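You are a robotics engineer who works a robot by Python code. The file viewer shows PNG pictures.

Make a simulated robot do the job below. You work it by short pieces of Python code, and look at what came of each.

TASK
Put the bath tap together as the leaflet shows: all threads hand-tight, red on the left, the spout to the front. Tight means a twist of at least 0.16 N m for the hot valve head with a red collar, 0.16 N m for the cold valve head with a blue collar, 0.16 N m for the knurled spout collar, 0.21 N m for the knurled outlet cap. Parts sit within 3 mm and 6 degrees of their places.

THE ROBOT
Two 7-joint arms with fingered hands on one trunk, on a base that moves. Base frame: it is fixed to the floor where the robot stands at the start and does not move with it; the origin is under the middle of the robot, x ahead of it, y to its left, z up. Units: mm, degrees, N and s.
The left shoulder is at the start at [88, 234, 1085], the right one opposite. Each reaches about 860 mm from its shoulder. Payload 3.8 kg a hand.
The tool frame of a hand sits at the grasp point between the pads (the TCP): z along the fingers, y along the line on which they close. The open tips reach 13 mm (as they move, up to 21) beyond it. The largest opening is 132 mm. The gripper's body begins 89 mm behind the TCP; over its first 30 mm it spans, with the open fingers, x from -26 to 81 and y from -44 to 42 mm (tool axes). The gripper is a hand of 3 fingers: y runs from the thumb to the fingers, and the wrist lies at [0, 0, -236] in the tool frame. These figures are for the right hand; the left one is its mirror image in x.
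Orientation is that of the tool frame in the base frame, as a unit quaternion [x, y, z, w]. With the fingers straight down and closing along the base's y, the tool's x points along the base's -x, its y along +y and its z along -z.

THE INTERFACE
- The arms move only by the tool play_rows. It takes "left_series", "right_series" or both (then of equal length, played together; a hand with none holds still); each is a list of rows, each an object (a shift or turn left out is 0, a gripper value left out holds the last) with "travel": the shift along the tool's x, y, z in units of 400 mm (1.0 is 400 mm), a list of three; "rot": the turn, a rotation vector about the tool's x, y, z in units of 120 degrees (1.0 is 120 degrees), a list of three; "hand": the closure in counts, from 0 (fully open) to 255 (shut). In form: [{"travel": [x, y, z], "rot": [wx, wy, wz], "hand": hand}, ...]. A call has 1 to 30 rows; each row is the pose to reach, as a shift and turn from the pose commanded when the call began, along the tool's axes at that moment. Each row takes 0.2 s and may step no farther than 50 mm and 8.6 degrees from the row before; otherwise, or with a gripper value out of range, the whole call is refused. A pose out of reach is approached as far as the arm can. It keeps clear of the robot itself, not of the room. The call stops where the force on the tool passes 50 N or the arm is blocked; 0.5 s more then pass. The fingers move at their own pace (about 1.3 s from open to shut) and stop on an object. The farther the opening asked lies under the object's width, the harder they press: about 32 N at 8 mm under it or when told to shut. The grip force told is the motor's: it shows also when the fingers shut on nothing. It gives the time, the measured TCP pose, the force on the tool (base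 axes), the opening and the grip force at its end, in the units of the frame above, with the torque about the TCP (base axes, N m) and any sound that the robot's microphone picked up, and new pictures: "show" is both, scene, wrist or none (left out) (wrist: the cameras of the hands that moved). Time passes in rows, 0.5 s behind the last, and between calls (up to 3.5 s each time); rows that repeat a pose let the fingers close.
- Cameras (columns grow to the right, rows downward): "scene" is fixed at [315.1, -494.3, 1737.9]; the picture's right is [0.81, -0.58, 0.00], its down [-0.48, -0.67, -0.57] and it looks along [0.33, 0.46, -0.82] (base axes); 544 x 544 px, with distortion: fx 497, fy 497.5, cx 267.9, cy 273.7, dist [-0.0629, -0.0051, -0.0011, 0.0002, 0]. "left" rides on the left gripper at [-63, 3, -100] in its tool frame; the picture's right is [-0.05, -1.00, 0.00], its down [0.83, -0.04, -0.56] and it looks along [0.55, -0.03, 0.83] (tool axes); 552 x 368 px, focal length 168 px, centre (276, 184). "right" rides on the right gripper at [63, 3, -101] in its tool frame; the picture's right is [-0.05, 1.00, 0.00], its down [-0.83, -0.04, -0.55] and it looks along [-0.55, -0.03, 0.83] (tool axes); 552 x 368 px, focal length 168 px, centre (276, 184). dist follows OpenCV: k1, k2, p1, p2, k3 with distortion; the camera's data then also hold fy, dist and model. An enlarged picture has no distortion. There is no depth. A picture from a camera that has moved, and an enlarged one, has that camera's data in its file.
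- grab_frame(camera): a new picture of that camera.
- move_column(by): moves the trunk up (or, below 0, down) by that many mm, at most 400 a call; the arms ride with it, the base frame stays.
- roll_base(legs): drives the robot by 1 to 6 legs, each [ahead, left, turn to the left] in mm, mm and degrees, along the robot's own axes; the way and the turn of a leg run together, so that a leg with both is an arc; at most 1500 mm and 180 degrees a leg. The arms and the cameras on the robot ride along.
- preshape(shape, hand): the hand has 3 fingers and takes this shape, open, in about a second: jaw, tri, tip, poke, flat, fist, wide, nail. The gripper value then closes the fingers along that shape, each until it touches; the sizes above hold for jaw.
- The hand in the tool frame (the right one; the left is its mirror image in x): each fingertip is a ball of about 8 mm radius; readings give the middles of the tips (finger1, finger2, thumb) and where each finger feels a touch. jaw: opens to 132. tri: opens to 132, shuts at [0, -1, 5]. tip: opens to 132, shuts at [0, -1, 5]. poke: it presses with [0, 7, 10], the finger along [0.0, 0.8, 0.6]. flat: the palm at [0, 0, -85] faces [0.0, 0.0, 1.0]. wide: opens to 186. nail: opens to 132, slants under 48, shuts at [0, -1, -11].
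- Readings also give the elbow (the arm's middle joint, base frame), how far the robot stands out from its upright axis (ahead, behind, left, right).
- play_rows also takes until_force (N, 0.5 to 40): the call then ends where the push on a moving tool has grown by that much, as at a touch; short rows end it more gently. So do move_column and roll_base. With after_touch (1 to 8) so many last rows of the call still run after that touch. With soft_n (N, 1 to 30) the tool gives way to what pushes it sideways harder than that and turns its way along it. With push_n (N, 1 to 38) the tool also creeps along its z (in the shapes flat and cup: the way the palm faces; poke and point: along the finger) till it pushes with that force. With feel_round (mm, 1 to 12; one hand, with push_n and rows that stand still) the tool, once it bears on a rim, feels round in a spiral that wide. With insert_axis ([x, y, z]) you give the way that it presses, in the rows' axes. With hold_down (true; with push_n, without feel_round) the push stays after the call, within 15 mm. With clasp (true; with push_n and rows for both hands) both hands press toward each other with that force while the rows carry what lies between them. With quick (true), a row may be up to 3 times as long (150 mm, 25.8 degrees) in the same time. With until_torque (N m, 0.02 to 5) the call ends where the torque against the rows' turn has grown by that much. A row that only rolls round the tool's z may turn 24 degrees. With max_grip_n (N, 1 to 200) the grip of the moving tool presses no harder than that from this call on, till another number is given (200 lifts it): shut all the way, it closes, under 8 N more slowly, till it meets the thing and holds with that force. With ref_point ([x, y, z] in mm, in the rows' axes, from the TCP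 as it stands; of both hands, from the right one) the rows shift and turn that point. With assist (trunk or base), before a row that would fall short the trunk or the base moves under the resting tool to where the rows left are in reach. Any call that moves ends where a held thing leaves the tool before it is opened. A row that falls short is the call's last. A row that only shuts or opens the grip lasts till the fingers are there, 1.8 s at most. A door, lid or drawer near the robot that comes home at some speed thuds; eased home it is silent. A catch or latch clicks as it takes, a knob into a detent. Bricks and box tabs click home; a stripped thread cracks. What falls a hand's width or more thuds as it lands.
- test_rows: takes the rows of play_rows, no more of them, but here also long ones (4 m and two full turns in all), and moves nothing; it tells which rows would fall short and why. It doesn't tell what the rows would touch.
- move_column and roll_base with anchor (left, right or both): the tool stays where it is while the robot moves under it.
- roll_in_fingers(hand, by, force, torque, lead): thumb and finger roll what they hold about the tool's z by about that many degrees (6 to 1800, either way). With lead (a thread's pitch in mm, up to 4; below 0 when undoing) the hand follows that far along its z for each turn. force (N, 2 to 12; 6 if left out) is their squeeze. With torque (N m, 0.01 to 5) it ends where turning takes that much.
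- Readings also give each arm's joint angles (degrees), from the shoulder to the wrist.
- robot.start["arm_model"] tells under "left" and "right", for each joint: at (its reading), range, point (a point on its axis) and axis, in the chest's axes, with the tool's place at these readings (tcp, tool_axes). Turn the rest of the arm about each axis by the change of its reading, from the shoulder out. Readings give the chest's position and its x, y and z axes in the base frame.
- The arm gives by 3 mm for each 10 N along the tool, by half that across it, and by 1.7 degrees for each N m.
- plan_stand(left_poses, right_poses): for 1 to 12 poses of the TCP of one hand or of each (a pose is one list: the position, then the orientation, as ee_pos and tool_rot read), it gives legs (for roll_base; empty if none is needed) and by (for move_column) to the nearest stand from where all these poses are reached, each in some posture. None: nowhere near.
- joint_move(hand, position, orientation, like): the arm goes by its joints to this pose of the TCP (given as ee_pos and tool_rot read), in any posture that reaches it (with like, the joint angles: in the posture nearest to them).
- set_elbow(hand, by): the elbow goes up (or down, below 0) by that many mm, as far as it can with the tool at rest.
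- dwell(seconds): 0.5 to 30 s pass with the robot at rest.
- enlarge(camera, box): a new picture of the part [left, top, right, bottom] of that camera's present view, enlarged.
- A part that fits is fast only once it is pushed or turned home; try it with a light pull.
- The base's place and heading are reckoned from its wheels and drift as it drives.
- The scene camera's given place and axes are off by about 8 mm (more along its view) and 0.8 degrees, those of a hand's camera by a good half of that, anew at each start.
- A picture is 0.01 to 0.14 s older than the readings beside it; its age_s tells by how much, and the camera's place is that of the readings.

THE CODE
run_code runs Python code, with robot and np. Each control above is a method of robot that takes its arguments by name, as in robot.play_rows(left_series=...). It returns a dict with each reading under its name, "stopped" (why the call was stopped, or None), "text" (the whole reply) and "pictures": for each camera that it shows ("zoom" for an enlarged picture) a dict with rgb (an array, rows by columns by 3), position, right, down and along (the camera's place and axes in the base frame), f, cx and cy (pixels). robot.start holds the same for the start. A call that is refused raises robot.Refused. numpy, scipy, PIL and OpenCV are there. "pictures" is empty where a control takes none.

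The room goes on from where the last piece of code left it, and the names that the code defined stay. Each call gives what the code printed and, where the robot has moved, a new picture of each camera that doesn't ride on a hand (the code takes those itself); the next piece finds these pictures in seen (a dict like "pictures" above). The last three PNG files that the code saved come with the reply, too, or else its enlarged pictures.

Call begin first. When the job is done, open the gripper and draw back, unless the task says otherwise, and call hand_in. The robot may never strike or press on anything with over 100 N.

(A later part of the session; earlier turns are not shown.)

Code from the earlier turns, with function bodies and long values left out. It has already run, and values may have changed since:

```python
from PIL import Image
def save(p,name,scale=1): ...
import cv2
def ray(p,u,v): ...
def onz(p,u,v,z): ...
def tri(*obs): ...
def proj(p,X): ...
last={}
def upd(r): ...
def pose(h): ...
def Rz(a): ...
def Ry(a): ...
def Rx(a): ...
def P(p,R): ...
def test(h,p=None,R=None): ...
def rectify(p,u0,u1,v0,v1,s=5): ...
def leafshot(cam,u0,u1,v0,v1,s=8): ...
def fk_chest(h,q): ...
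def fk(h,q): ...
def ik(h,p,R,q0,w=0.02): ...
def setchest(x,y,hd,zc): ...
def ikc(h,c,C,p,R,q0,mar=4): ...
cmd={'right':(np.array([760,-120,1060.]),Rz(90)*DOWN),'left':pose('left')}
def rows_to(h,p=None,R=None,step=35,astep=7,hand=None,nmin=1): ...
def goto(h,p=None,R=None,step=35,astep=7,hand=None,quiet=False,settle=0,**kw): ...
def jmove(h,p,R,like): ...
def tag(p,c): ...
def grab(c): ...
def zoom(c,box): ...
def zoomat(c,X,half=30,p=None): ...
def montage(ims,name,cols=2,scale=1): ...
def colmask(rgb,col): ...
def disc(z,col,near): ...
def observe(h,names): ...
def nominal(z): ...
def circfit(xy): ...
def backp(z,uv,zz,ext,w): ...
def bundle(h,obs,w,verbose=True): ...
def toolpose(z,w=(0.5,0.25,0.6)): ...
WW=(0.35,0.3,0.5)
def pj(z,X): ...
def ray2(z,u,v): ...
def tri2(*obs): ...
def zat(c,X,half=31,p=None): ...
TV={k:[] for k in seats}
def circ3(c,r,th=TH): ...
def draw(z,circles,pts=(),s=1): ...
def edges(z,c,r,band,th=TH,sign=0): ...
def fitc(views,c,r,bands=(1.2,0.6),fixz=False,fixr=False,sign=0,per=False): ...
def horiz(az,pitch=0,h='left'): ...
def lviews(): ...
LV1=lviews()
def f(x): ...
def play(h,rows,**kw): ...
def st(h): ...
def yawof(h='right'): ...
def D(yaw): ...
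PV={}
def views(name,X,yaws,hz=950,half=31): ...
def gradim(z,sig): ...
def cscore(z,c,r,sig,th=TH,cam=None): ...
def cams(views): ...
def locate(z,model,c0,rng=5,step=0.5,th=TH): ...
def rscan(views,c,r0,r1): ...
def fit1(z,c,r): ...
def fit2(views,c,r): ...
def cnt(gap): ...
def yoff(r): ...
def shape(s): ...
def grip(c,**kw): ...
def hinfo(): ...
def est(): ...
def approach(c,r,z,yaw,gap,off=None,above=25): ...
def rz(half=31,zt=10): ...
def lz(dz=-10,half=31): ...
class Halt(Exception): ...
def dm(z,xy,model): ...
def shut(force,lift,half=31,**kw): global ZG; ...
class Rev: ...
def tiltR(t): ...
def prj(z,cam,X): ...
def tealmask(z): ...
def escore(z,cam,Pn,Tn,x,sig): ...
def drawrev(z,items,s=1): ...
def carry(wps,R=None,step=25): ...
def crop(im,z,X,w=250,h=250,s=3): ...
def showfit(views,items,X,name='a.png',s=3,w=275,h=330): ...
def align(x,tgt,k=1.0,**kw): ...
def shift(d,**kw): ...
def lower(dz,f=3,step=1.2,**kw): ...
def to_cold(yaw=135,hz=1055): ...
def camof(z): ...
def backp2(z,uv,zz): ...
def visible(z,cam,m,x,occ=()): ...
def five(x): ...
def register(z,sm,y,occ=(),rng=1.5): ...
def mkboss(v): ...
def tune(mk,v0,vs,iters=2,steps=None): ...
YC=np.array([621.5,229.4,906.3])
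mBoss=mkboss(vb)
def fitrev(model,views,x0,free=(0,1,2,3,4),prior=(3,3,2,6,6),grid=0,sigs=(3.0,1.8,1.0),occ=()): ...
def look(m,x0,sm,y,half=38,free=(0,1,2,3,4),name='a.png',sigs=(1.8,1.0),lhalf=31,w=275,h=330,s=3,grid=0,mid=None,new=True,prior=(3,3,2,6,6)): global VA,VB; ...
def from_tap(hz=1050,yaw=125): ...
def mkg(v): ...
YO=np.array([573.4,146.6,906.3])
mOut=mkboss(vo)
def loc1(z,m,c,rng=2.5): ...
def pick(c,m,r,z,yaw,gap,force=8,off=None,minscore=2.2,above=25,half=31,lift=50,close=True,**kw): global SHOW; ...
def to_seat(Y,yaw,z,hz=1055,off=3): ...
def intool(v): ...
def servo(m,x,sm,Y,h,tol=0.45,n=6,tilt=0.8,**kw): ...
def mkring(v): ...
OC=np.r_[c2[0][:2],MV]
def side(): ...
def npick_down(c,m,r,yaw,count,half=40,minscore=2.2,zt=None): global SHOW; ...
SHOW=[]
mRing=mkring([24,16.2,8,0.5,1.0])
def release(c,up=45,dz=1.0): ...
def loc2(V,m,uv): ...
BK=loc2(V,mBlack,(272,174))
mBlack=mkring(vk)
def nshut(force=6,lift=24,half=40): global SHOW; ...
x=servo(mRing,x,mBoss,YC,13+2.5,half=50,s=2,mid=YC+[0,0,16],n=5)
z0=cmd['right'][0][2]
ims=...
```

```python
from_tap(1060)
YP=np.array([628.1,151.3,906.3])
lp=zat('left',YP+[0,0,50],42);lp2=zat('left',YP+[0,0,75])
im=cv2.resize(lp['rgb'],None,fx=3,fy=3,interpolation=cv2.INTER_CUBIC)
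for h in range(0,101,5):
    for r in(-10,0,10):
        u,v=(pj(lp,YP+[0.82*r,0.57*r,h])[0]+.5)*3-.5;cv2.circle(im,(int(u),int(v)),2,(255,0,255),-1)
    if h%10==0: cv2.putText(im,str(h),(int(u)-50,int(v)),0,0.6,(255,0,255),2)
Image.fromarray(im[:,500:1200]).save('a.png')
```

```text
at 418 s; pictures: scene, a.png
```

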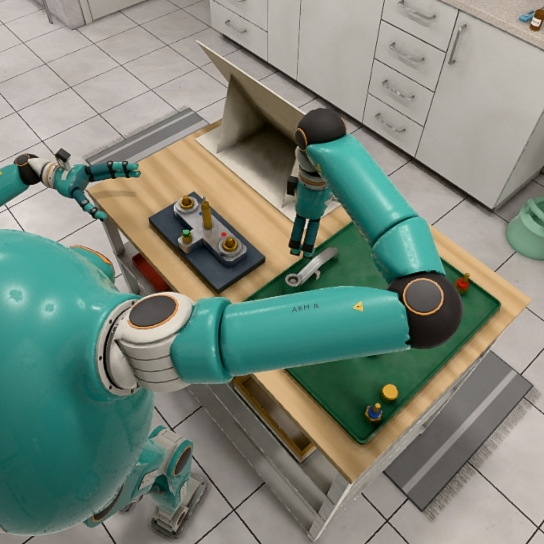

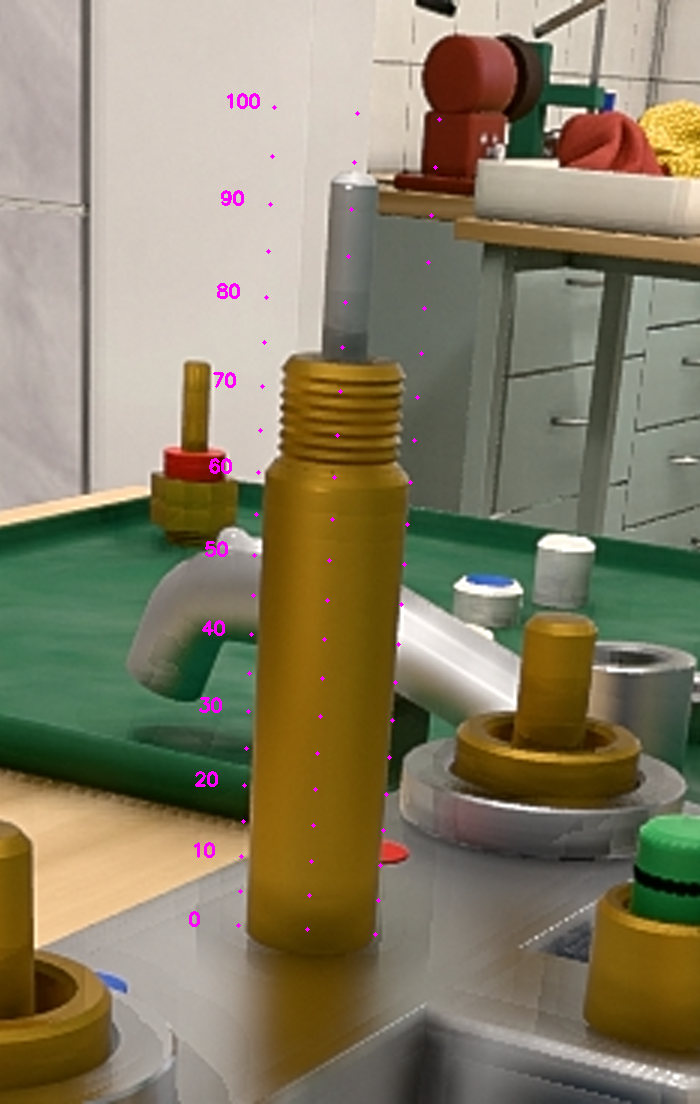

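```python
def mkpost(v):
    r1,h1,r2,h2,r3,h3,c=v
    return Rev([(0,r1),(h1,r1),(h1+2.5,r2),(h2-1,r2),(h2,r2-1),(h2+.01,r3),(h3-c,r3),(h3,r3-c)],circles=[(0,r1),(h1,r1),(h2,r2-1),(h2,r3),(h3-c,r3),(h3,r3-c)],lines=[(0,h1,r1),(h1+3,h2-1,r2),(h2,h3-c,r3)])
vs=[(z,YP) for z in TV['post']+[lp,lp2,LV1[2]]]
vp=tune(mkpost,[9.4,59.5,7.7,74,3,94,1],vs,3);mPost=mkpost(vp)
print([z['dcam'].round(1) for z,y in vs])
montage([crop(drawrev(z,[(mPost,YP)],2),z,YP+[0,0,60],220,360,2) for z in (TV['post'][0],TV['post'][2],lp)],'b.png',3)
goto('right',[BK[0],BK[1]-20,1000],D(100),quiet=True)
npick_down(BK,mBlack,15,100,190,half=31,minscore=1.9)
```

```text
[ 9.4 60.1  7.8 73.9  3.  94.   1. ] 3.2235108496285987
[ 9.4 60.3  7.8 73.9  3.  94.   1. ] 3.235412322196563
[ 9.4 60.3  7.8 73.9  3.  94.   1. ] 3.237646677404587
[array([-0.7, -0.5, -0.3]), array([-0.1,  0.1,  0. ]), array([ 0.4,  0.1, -0.1]), array([ 0.3,  0.6, -0.3]), array([ 0.5,  0.4, -0.1]), array([0.3, 0.2, 0.1]), array([0.2, 0.1, 0.2]), array([ 0.2, -0.1,  0.5])]
 hover [0.4  0.59] 2.5 in tool [ 1.05  1.15 19.19]
 hover [-0.33  1.06] 2.5 in tool [-1.06  1.85 19.1 ]
 hover [-0.42  1.3 ] 2.5 in tool [-1.09  1.82 19.06]
right p [926.7 -47.1 862.2] ypr [99.82  0.01 -0.16] F [-0.9, 0.2, 0.3] T [0.02, 0.03, -0.05] gap 33.6 gf 0.1 q [ 85  65 -68  62 -90  84  36] stopped in row 18 (right hand): the force on the tool changed by as much as was asked; the commanded pose now 
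 went down 22.5
  tips [[11.4, 25.8, -11.2], [-11.9, 24.9, -10.7], [0.1, -26.1, -12.0]] touch ['right_touch: [-, [-13.3, 19.9, -2.0], -]'] gap 33.6 gf 0.1
 down [-0.5  -0.52] 2.3 in tool [-0.49  2.14 -2.67]
at 430 s; pictures: scene, b.png, a.png
```

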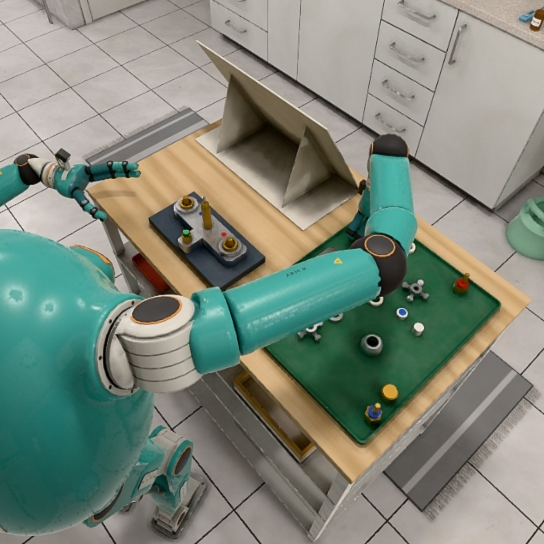

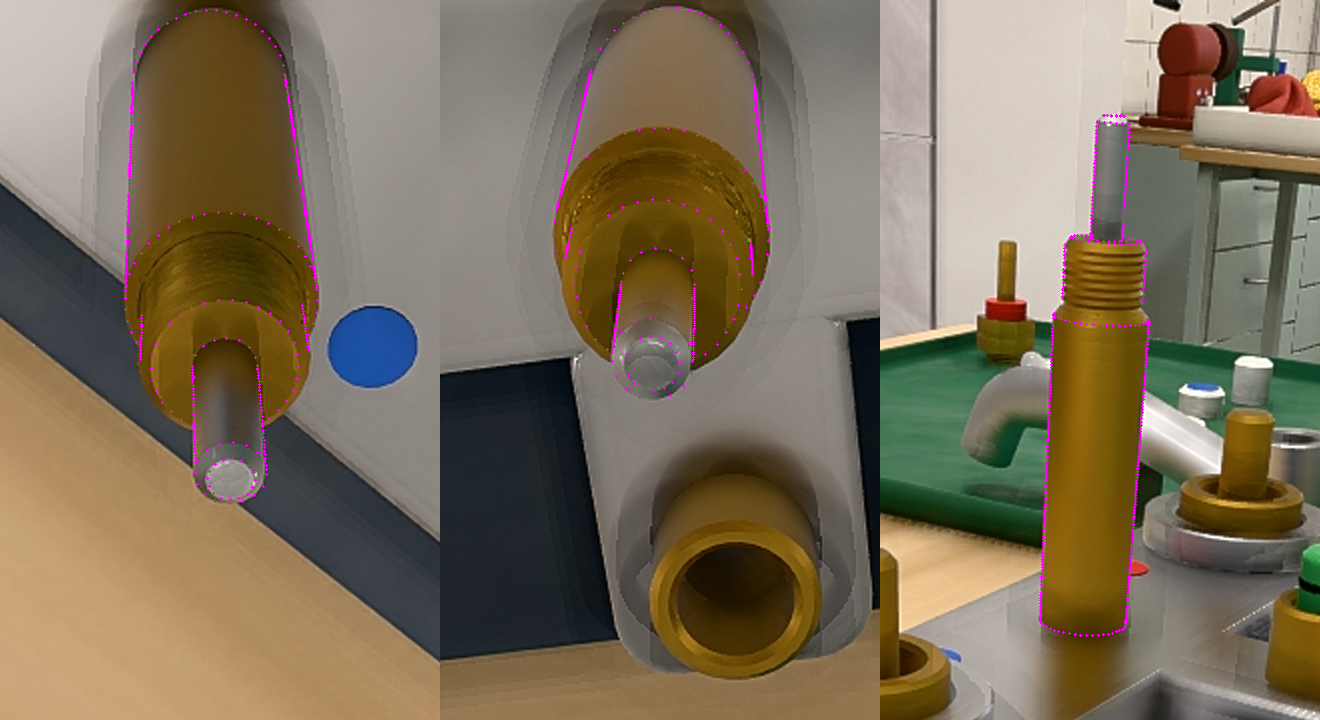

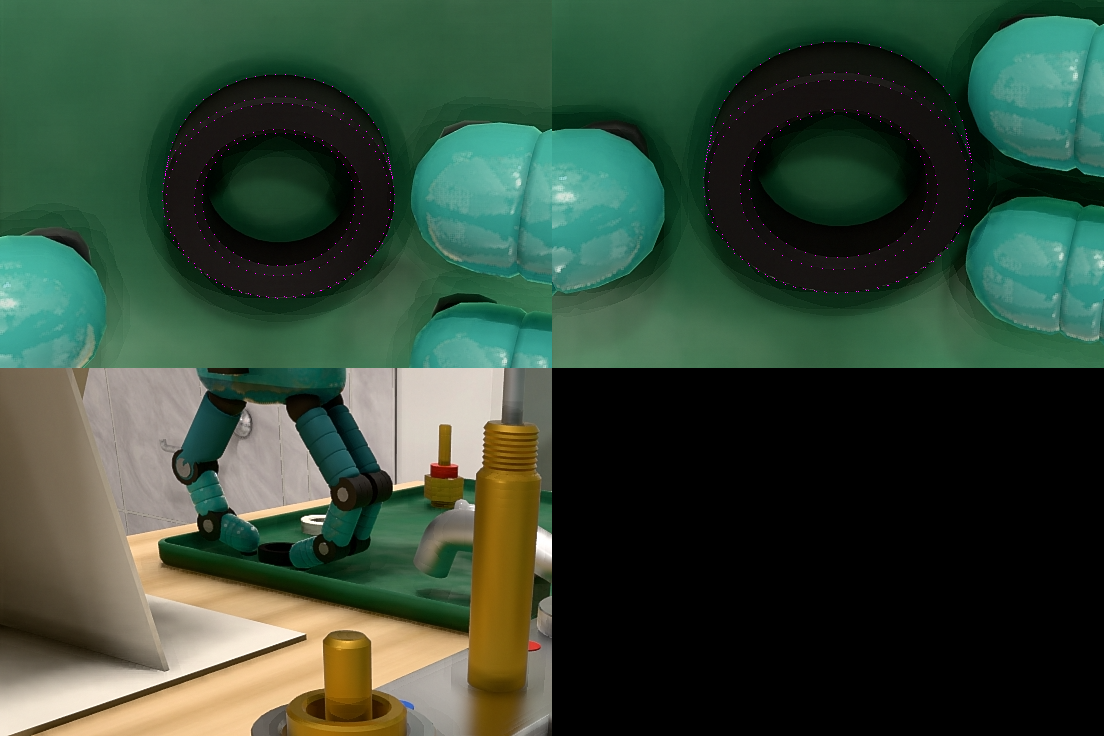

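```python
nshut(6,24,31)
import shutil;shutil.copy('a.png','b.png')
carry([[925,-60,960],[850,-100,1000]])
to_seat(YP,145,1008,off=1.5)
x=look(mBlack,intool([0,1.5,-2]),mPost,YP,half=45,lhalf=31,sigs=(3,1.8,1),s=2,mid=YP+[0,0,85])
```

```text
right p [927.8 -45.7 862.3] ypr [99.82  0.01 -0.16] F [-0.5, 0.3, 3.5] T [-0.01, 0.05, -0.01] gap 33.6 gf 0.1 q [ 85  65 -68  62 -90  84  36] 
right p [927.8 -45.4 862.2] ypr [99.82  0.1  -0.24] F [-1.1, -0.7, 2.4] T [0.01, 0.0, -0.03] gap 24.3 gf 5.7 q [ 85  65 -68  62 -90  83  36] 
  tips [[11.5, 17.7, -10.6], [-12.3, 19.2, -10.8], [0.2, -22.8, -11.9]] touch ['right_touch: [[9.2, 12.6, -6.7], [-10.6, 12.9, -7.1], [-0.3, -18.3, -8.3]]'] gap 24.3 gf 5.7
  tips [[11.6, 18.6, -10.6], [-12.3, 19.2, -10.8], [0.5, -21.2, -12.3]] touch ['right_touch: [[7.6, 13.3, -8.3], [-7.4, 12.8, -9.3], [-0.4, -14.0, -11.3]]'] gap 23.0 gf 6.0
right p [ 628.9  152.3 1008. ] ypr [144.98  -0.11   0.03] F [-0.2, -0.3, -0.2] T [0.0, 0.02, -0.01] gap 22.7 gf 5.9 q [106  51 -65 107 -80  98  55] 
  tips [[11.6, 18.6, -10.6], [-12.3, 19.2, -10.8], [0.5, -21.2, -12.3]] touch ['right_touch: [[6.6, 12.9, -8.5], [-8.5, 13.1, -8.7], [-0.2, -14.1, -10.7]]'] gap 22.7 gf 5.9
part [ 629.19  153.01 1009.92   -0.86    1.65] [3.5, 4.2] in tool [-1.38  0.3  -1.9 ] | reg [(array([0.67, 0.65]), np.float64(2.7)), (array([-0.33, -0.13]), np.float64(3.6))] | d [  1.09   1.71 103.62]
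at 443 s; pictures: scene, b.png, a.png
```

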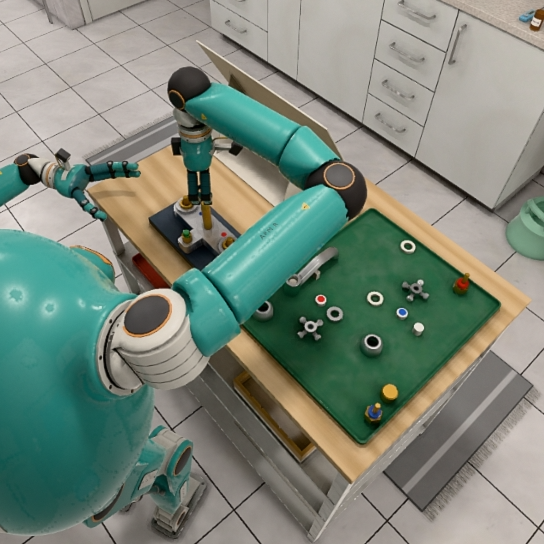

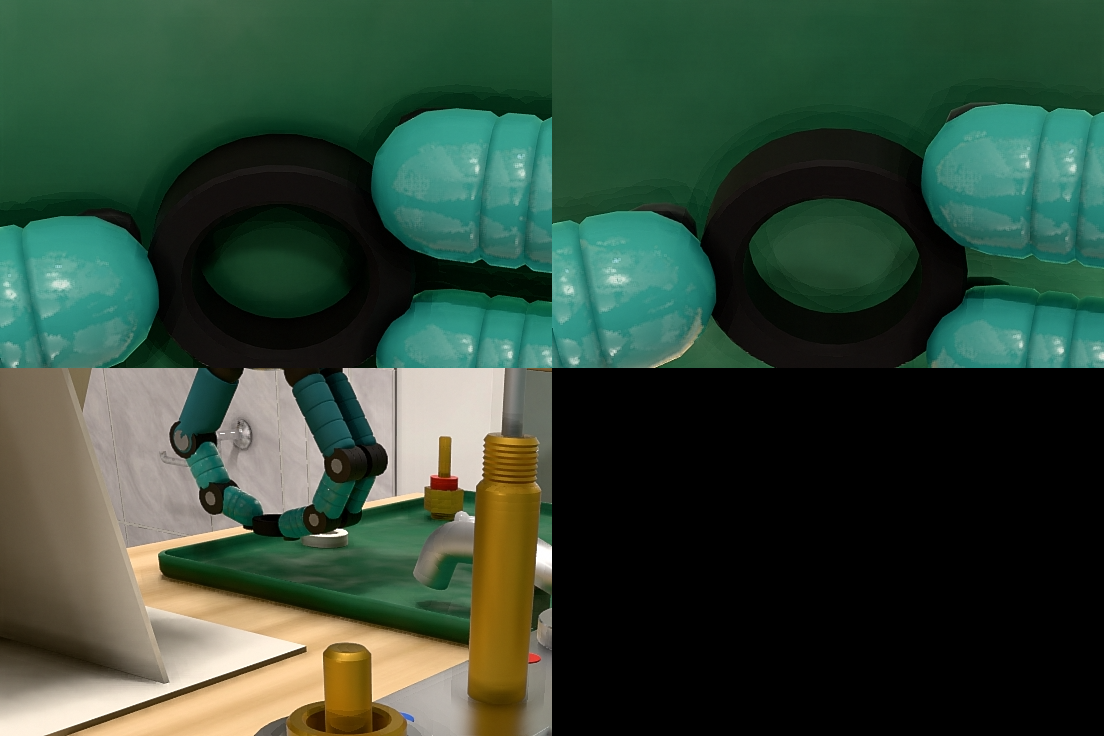

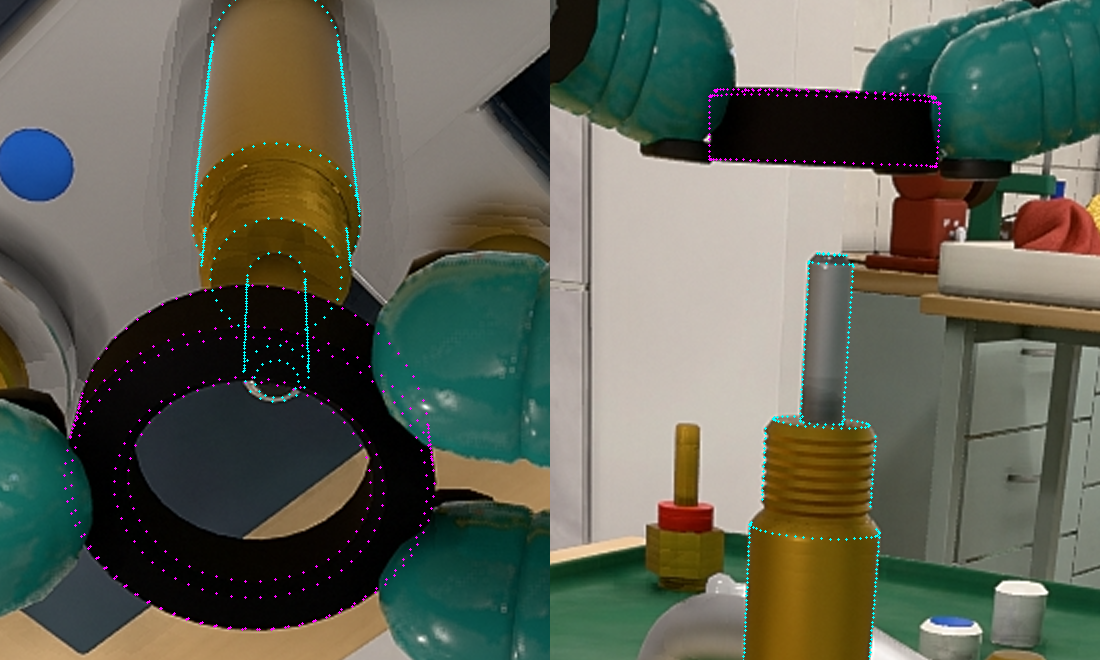

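```python
kwp=dict(half=45,s=2)
x=servo(mBlack,x,mPost,YP,80,tol=0.9,n=3,mid=YP+[0,0,80],**kwp)
x=servo(mBlack,x,mPost,YP,65,tol=0.45,n=5,mid=YP+[0,0,70],**kwp)
```

```text
part [627.71 150.52 987.02   1.77   1.35] [2.7, 3.7] in tool [-0.64  0.44 -2.86] | reg [(array([-0.58,  0.43]), np.float64(3.2)), (array([-0.34, -0.15]), np.float64(3.7))] | d [-0.39 -0.78 80.72]
part [627.62 152.11 971.13  -2.47  -1.49] [3.0, 2.7] in tool [-0.98  0.33 -2.35] | reg [(array([-0.6 ,  0.41]), np.float64(2.9)), (array([-0.34, -0.12]), np.float64(4.0))] | d [-0.48  0.81 64.83]
part [628.01 151.08 971.13  -0.24  -0.15] [3.0, 2.9] in tool [-1.19  0.27 -2.09] | reg [(array([0.01, 0.66]), np.float64(2.9)), (array([-0.31, -0.09]), np.float64(4.1))] | d [-0.09 -0.22 64.83]
at 447 s; pictures: scene, a.png
```

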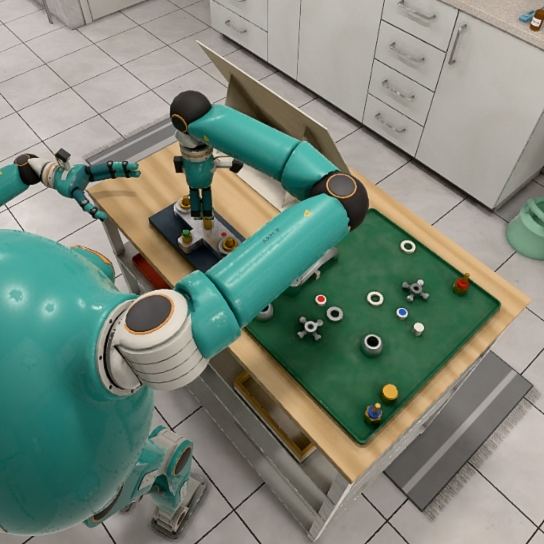

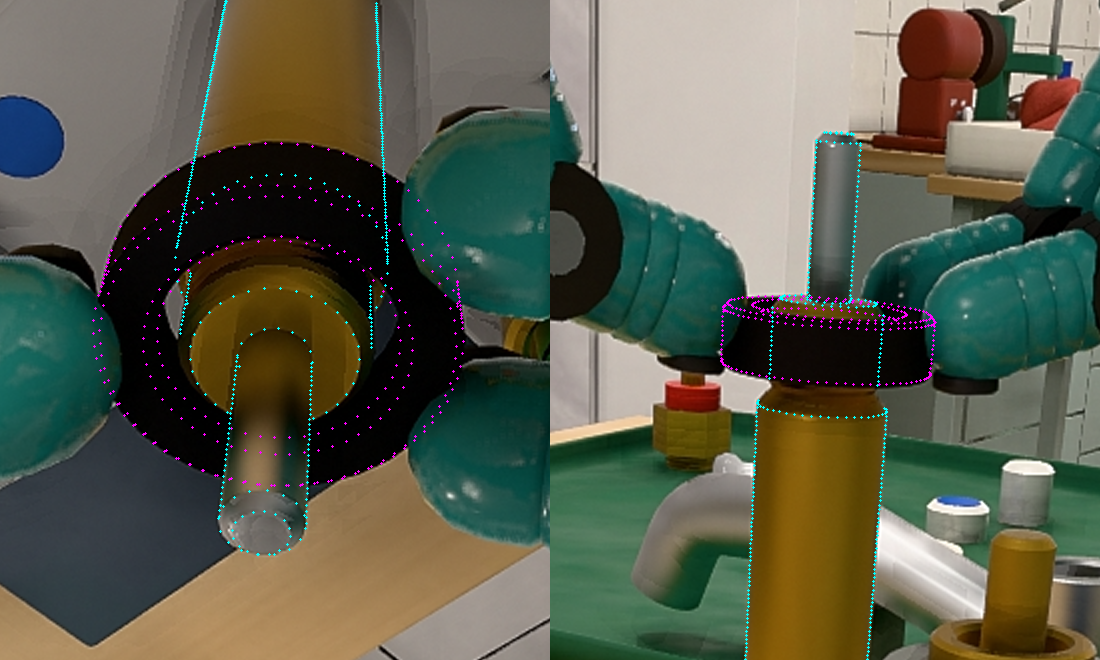

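```python
lower(cmd['right'][0][2]-923,4,step=2)
a=zat('left',YP+[0,0,55],55);save(a,'a.png',2)
```

```text
right p [630.1 149.9 922.5] ypr [144.97   0.28  -1.41] F [-0.2, 0.2, 0.8] T [-0.01, 0.0, 0.0] gap 22.1 gf 6.2 q [ 97  50 -69 111 -91  90  56] 
 went down 46.2
  tips [[11.5, 18.1, -11.4], [-11.6, 18.1, -10.7], [0.5, -21.2, -12.3]] touch ['right_touch: [[7.2, 14.0, -7.3], [-7.7, 13.1, -8.2], [0.2, -15.1, -10.1]]'] gap 22.1 gf 6.2
at 452 s; pictures: scene, a.png
```

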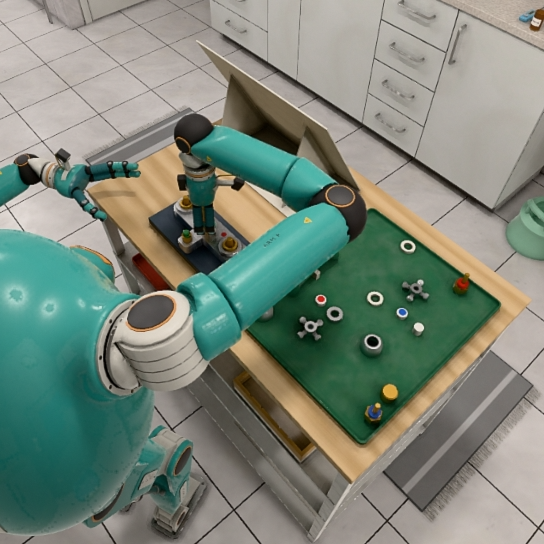

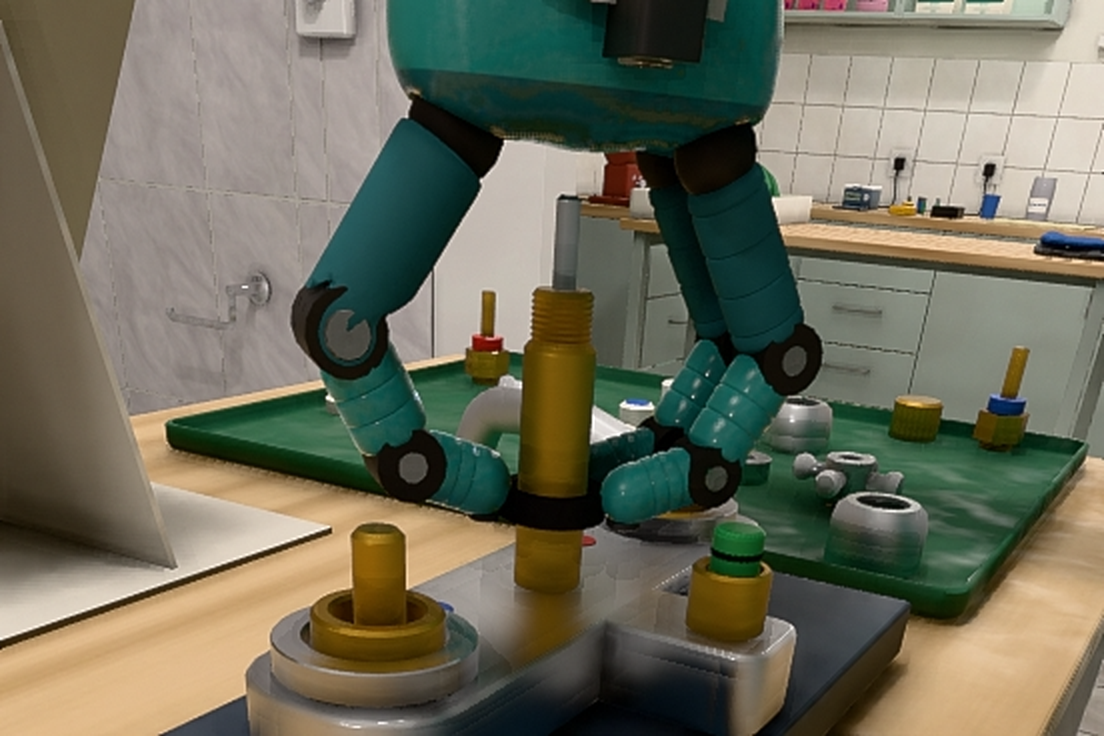

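```python
lower(8,3,step=1)
grip(188);play('right',[{'hand':188}]);hinfo()
a=zat('left',YP+[0,0,15])
r=shift([0,0,100],until_force=4,step=10)
b=zat('left',YP+[0,0,15]);c=zat('right',YP+[0,0,15])
montage([a,b,c],'a.png',2)
```

```text
right p [630.4 152.2 913.9] ypr [144.97   0.28  -1.41] F [-0.4, 0.7, 0.1] T [-0.01, -0.01, 0.0] gap 22.0 gf 6.1 q [ 97  50 -70 111 -92  90  56] 
 went down 9.0
  tips [[12.3, 18.3, -10.9], [-11.6, 18.1, -10.7], [0.5, -21.2, -12.3]] touch ['right_touch: [[6.8, 12.7, -7.9], [-6.9, 12.8, -7.9], [-0.5, -15.3, -10.3]]'] gap 22.0 gf 6.1
  tips [[12.0, 25.1, -10.3], [-11.5, 25.4, -11.5], [0.2, -26.5, -11.3]] touch [] gap 32.7 gf 0.1
at 460 s; pictures: scene, a.png
```

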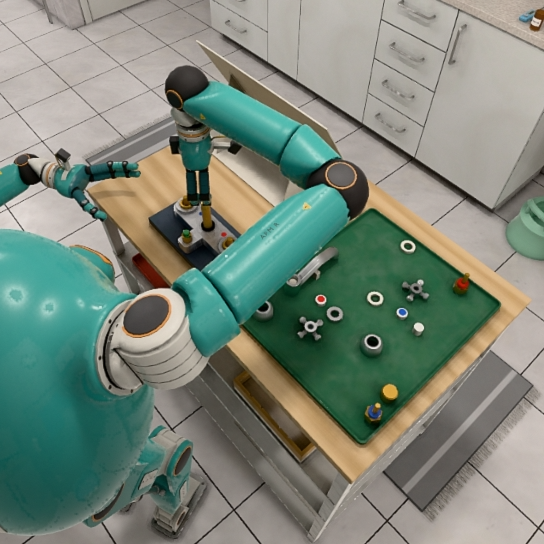

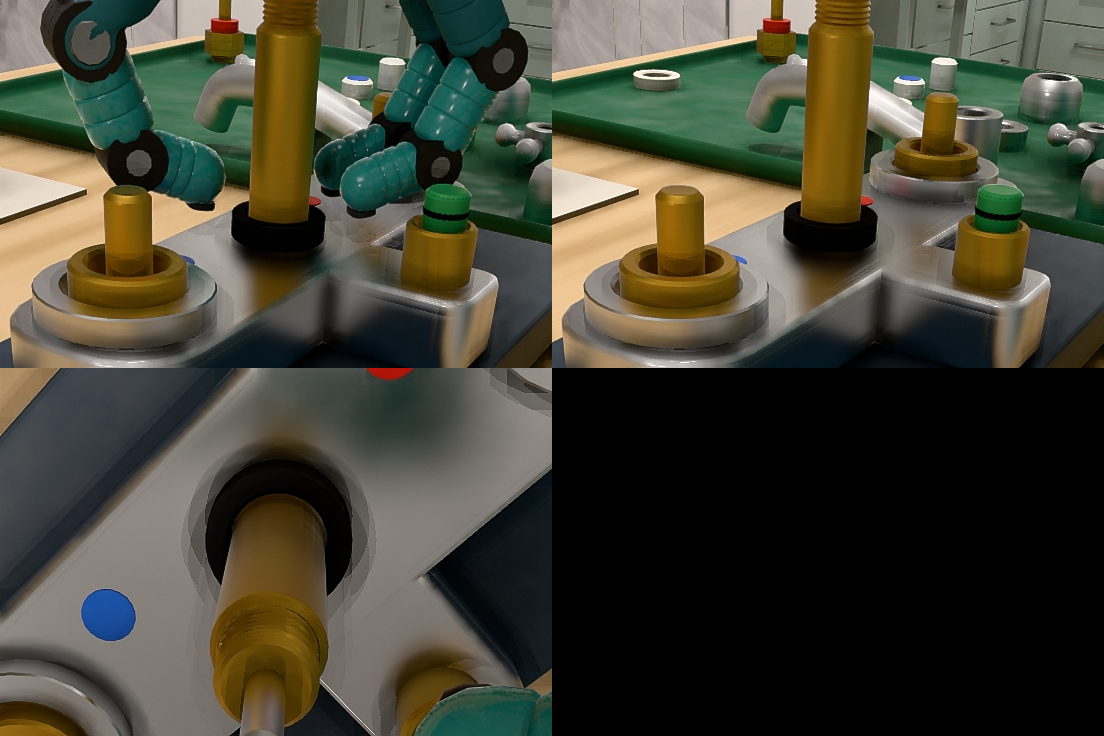

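```python
from_tap(1050);shape('tip');grip(cnt(42))
def mkcap(v):
    r,H,c=v
    return Rev([(0,r),(H-c,r),(H,r-c)],circles=[(0,r),(H-c,r),(H,r-c)])
vc=tune(mkcap,[14.8,21.6,2.0],[(z,OC) for z in PV['outcap']],2);mCap=mkcap(vc)
carry([[710,-250,980],[691,-352,965]],D(45))
pick(OC,mCap,15,883.5,45,41,force=10,minscore=1.8,lift=70,above=28)
```

```text
[14.8 21.6  2. ] 3.1071315579545367
[14.8 21.6  2. ] 3.1071315579545367
NOTE cmd-meas [-3.01 -3.35 -0.1 ] stops so far: 1
NOTE cmd-meas [-2.91 -3.45 -0.2 ] stops so far: 1
 hover [-0.34 -0.33] 2.8
right p [ 692.7 -352.9  887.8] ypr [45.28 -0.02 -0.26] F [-0.6, 0.1, 1.3] T [-0.04, -0.01, 0.02] gap 44.0 gf 0.1 q [ 76 132 -92 121 -75  55  76] stopped in row 5 (right hand): the force on the tool changed by as much as was asked; the commanded pose now l
 down [ 0.85 -1.04] 2.5 in tool [ 0.9   1.11 22.95]
Traceback (most recent call last):
  File "code88", line 8, in <module>
    pick(OC,mCap,15,883.5,45,41,force=10,minscore=1.8,lift=70,above=28)
    ~~~~^^^^^^^^^^^^^^^^^^^^^^^^^^^^^^^^^^^^^^^^^^^^^^^^^^^^^^^^^^^^^^^
  File "code62", line 13, in pick
    if rr['stopped'] or s<minscore-0.4 or np.linalg.norm(d)>1.8: montage(SHOW+[grab('right')],'a.png');raise Halt('not where expected (down)')
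                                                                                                       ^^^^^^^^^^^^^^^^^^^^^^^^^^^^^^^^^^^^^^^
Halt: not where expected (down)
at 475 s; pictures: scene, a.png
```

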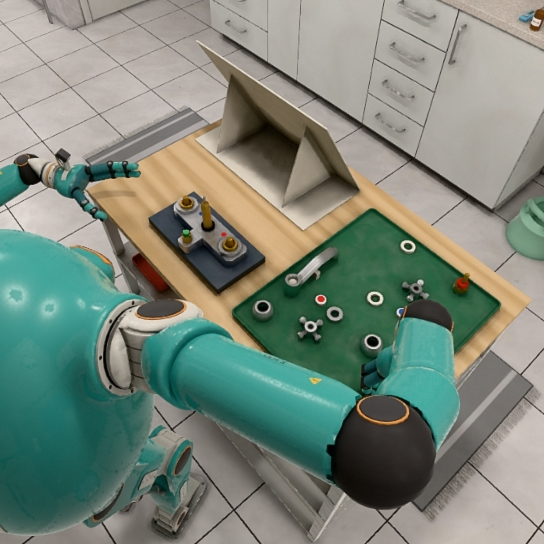

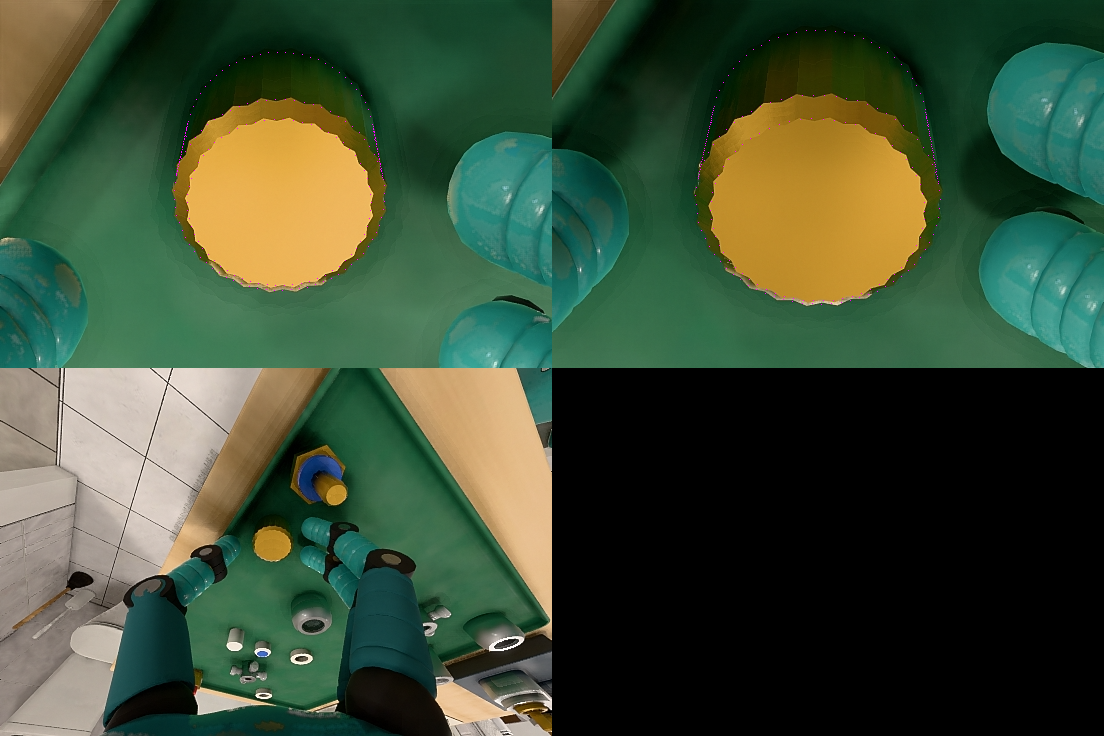

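```python
hinfo()
shift([0,0,2]);grip(cnt(33));hinfo()
lower(6,3,step=1)
SHOW=[rz()]
if not last['stopped']: shut(10,70)
else: montage(SHOW,'a.png')
```

```text
tips [[11.6, 30.3, 4.9], [-11.6, 30.0, 5.1], [-0.1, -30.9, 4.0]] touch ['right_touch: [-, -, [3.3, -34.9, 13.4]]'] gap 44.0 gf 0.1
  tips [[11.7, 26.1, 4.7], [-12.6, 26.3, 5.2], [-0.3, -26.2, 3.5]] touch [] gap 34.8 gf 0.0
right p [ 692.8 -352.5  884.1] ypr [45.28  0.04 -0.11] F [0.1, 0.0, 1.1] T [0.01, 0.0, 0.01] gap 35.2 gf 0.1 q [ 75 132 -92 121 -76  55  76] 
 went down 5.7
  tips [[11.7, 26.1, 4.7], [-11.5, 25.9, 5.3], [-0.3, -26.2, 3.5]] touch ['right_touch: [-, -, [4.9, -31.4, 11.6]]'] gap 35.2 gf 0.1
right p [ 692.8 -352.6  883.7] ypr [45.28  0.04 -0.11] F [0.1, -0.2, -0.2] T [0.02, 0.0, 0.02] gap 21.8 gf 10.2 q [ 75 132 -92 121 -76  55  76] 
  tips [[11.9, 20.4, 5.1], [-11.7, 18.2, 4.9], [-0.3, -19.7, 3.2]] touch ['right_touch: [[9.8, 14.4, 5.7], [-6.2, 13.8, 4.9], [-1.3, -12.9, 3.8]]'] gap 21.8 gf 10.2
  tips [[11.9, 20.4, 5.1], [-11.7, 18.2, 4.9], [-0.3, -19.7, 3.2]] touch ['right_touch: [[8.4, 14.8, 4.5], [-6.7, 14.5, 4.4], [-0.8, -12.2, 4.2]]'] gap 21.7 gf 10.5
at 482 s; pictures: scene, a.png
```

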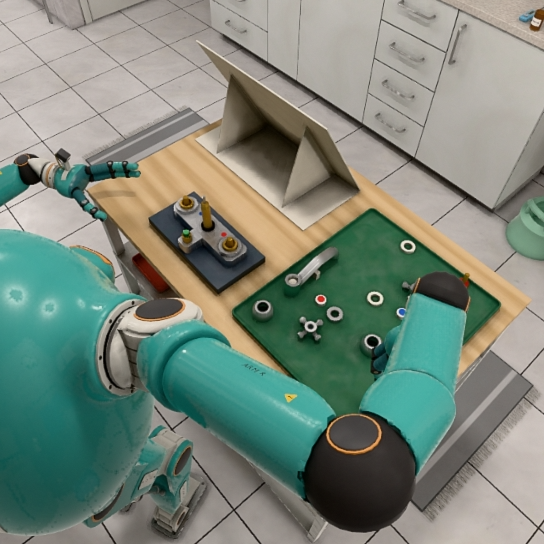

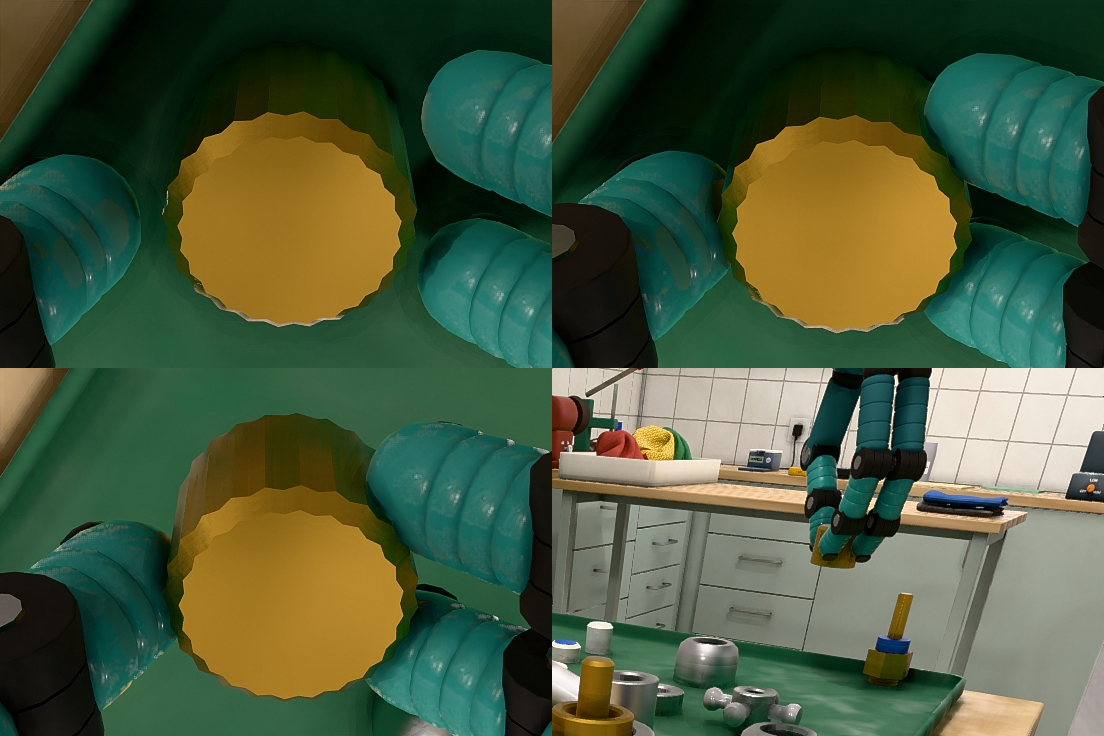

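```python
carry([[700,-300,1000]],D(90))
to_seat(YO,135,957,off=1.7)
x=look(mCap,intool([0.5,1.7,19]),mOut,YO,half=45,sigs=(3,1.8,1),s=2,mid=YO+[0,0,28])
```

```text
right p [574.8 149.  957.5] ypr [134.97  -0.26  -0.02] F [0.0, -0.2, -0.1] T [0.0, -0.01, 0.01] gap 21.3 gf 9.8 q [104  49 -70 117 -84  91  75] 
  tips [[11.9, 19.1, 4.9], [-11.8, 16.4, 3.7], [-0.3, -19.7, 3.2]] touch ['right_touch: [[8.5, 14.4, 5.1], [-7.4, 12.8, 5.1], [-1.1, -14.1, 4.3]]'] gap 21.3 gf 9.8
part [576.11 146.76 938.74   0.66  -0.88] [3.0, 2.8] in tool [ 1.28  1.02 18.17] | reg [(array([0.78, 1.3 ]), np.float64(1.8)), (array([-0.51,  0.43]), np.float64(3.0))] | d [ 2.71  0.16 32.44]
at 494 s; pictures: scene, a.png
```

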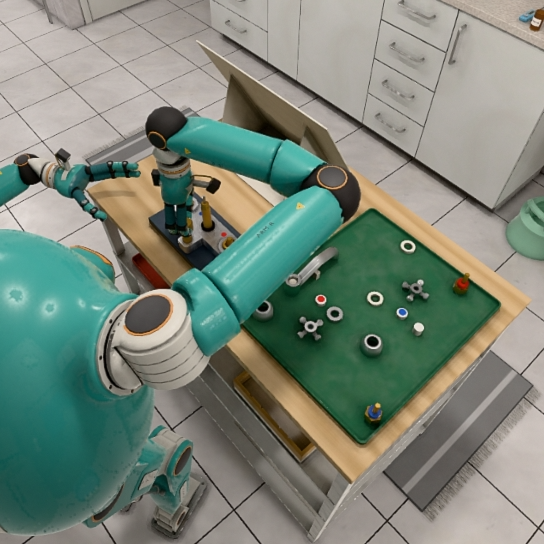

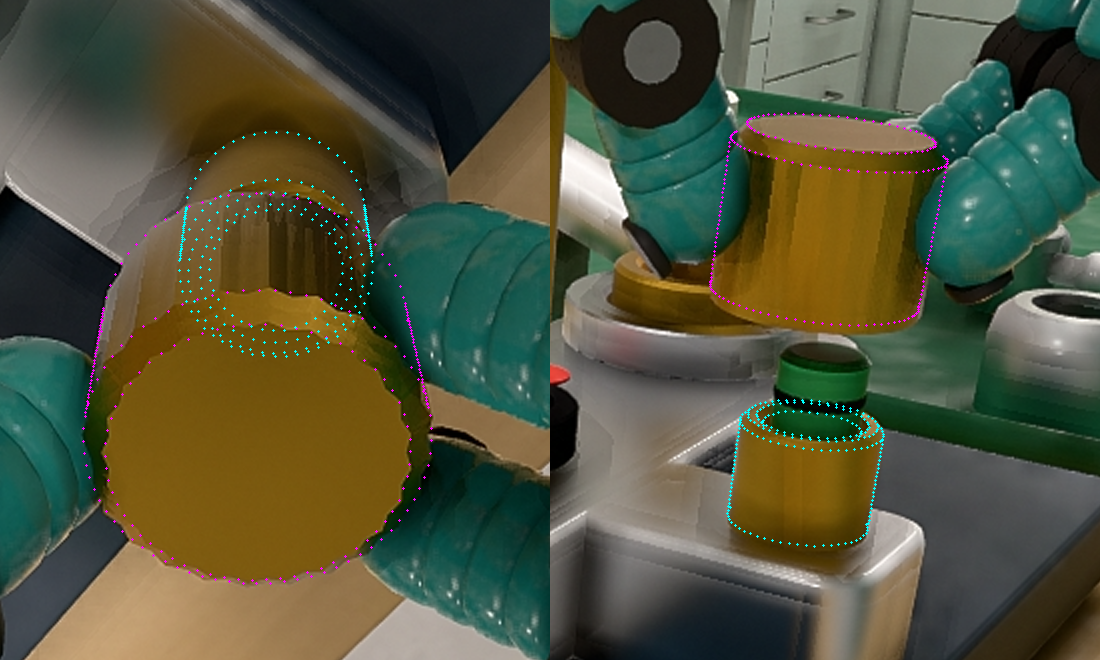

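```python
mPostUp=mkpost(vp);mPostUp.circles=mPostUp.circles[1:];mPostUp.lines=[(18,60,9.4)]+mPostUp.lines[1:]
mCap=mkcap([14.8,22,2.0])
def look(m,x0,sm,y,half=38,free=(0,1,2,3,4),name='a.png',sigs=(1.8,1.0),lhalf=31,w=275,h=330,s=3,grid=0,mid=None,new=True,prior=(3,3,2,6,6),ref=None,lref=None,occ=None):
    global VA,VB,VR
    x0=five(x0);y=five(y);extra=[]
    if mid is None: mid=(x0[:3]+y[:3]+[0,0,sm.o[-1,0]])/2+[0,0,m.o[-1,0]/3]
    if new: VA=zat('right',mid,half);VB=zat('left',mid,lhalf)
    rg=[]
    for z,rf in((VA,ref),(VB,lref)):
        if rf is None: rg.append(register(z,sm,y,[(m,x0)]))
        else:
            rm,ry,rh,rhalf=rf;VR=zat(z['hand'],np.array(ry[:3])+[0,0,rh],rhalf);rg.append(register(VR,rm,ry,[(m,x0)]));z['dcam']=VR['dcam']
            extra.append(drawrev(VR,[(rm,ry)]))
    x,s1=fitrev(m,[VA,VB],x0,free,prior,grid,sigs,occ=[(sm,y)] if occ is None else occ)
    p,R=toolpose(VA,WW);p=p+VA['dcam']
    print('part',x,s1,'in tool',R.inv().apply(x[:3]-p),'| reg',[(a.tolist(),float(b)) for a,b in rg],'| d',x[:3]-y[:3])
    ims=[crop(drawrev(z,[(m,x),(sm,y)],s),z,mid,w,h,s) for z in(VA,VB)]
    if extra:
        top=np.hstack(ims);bot=np.zeros((368,top.shape[1],3),np.uint8)
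        for i,e in enumerate(extra): bot[:,i*w*2:i*w*2+min(552,2*w)]=e[:,:2*w]
        save({'rgb':np.vstack([top,bot])},name)
    else: montage(ims,name,2)
    return x
refP=(mPostUp,YP,60,60)
x=look(mCap,x,mOut,YO,half=45,s=2,mid=YO+[0,0,28],ref=refP,name='b.png')
x=servo(mCap,x,mOut,YO,15.2+2.5,half=45,s=2,mid=YO+[0,0,24],ref=refP)
```

```text
part [575.61 146.77 938.33   0.46  -0.38] [3.0, 2.8] in tool [ 0.98  1.06 18.97] | reg [([1.21, 0.3], 3.9), ([-0.52, 0.42], 3.1)] | d [ 2.21  0.17 32.03]
part [572.92 147.35 924.12   0.48  -0.09] [3.0, 2.7] in tool [ 1.23  1.1  18.36] | reg [([0.36, 0.34], 4.1), ([-0.47, -0.48], 2.4)] | d [-0.48  0.75 17.82]
part [573.25 145.83 923.85   0.51  -0.2 ] [3.0, 2.8] in tool [ 1.15  1.06 18.5 ] | reg [([0.02, 0.63], 3.9), ([-0.49, -0.37], 2.7)] | d [-0.15 -0.77 17.55]
part [573.2  145.85 923.82   0.57  -0.38] [3.0, 2.8] in tool [ 1.18  1.09 18.49] | reg [([0.04, 0.79], 3.9), ([-0.5, -0.4], 2.6)] | d [-0.2  -0.75 17.52]
part [572.74 147.42 924.54   0.58  -0.3 ] [3.1, 2.7] in tool [ 0.93  0.96 18.93] | reg [([-0.07, -0.04], 3.9), ([-0.56, 0.0], 3.0)] | d [-0.66  0.82 18.24]
part [573.34 146.04 923.8    0.66  -0.45] [2.9, 2.7] in tool [ 1.41  1.15 18.02] | reg [([-0.39, 0.54], 4.1), ([-0.45, -0.49], 2.5)] | d [-0.06 -0.56 17.5 ]
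part [573.84 147.11 924.18   0.84  -0.68] [3.0, 2.7] in tool [ 1.21  1.02 18.42] | reg [([0.31, 0.23], 4.2), ([-0.46, -0.05], 3.0)] | d [ 0.44  0.51 17.88]
at 499 s; pictures: scene, b.png, a.png
```

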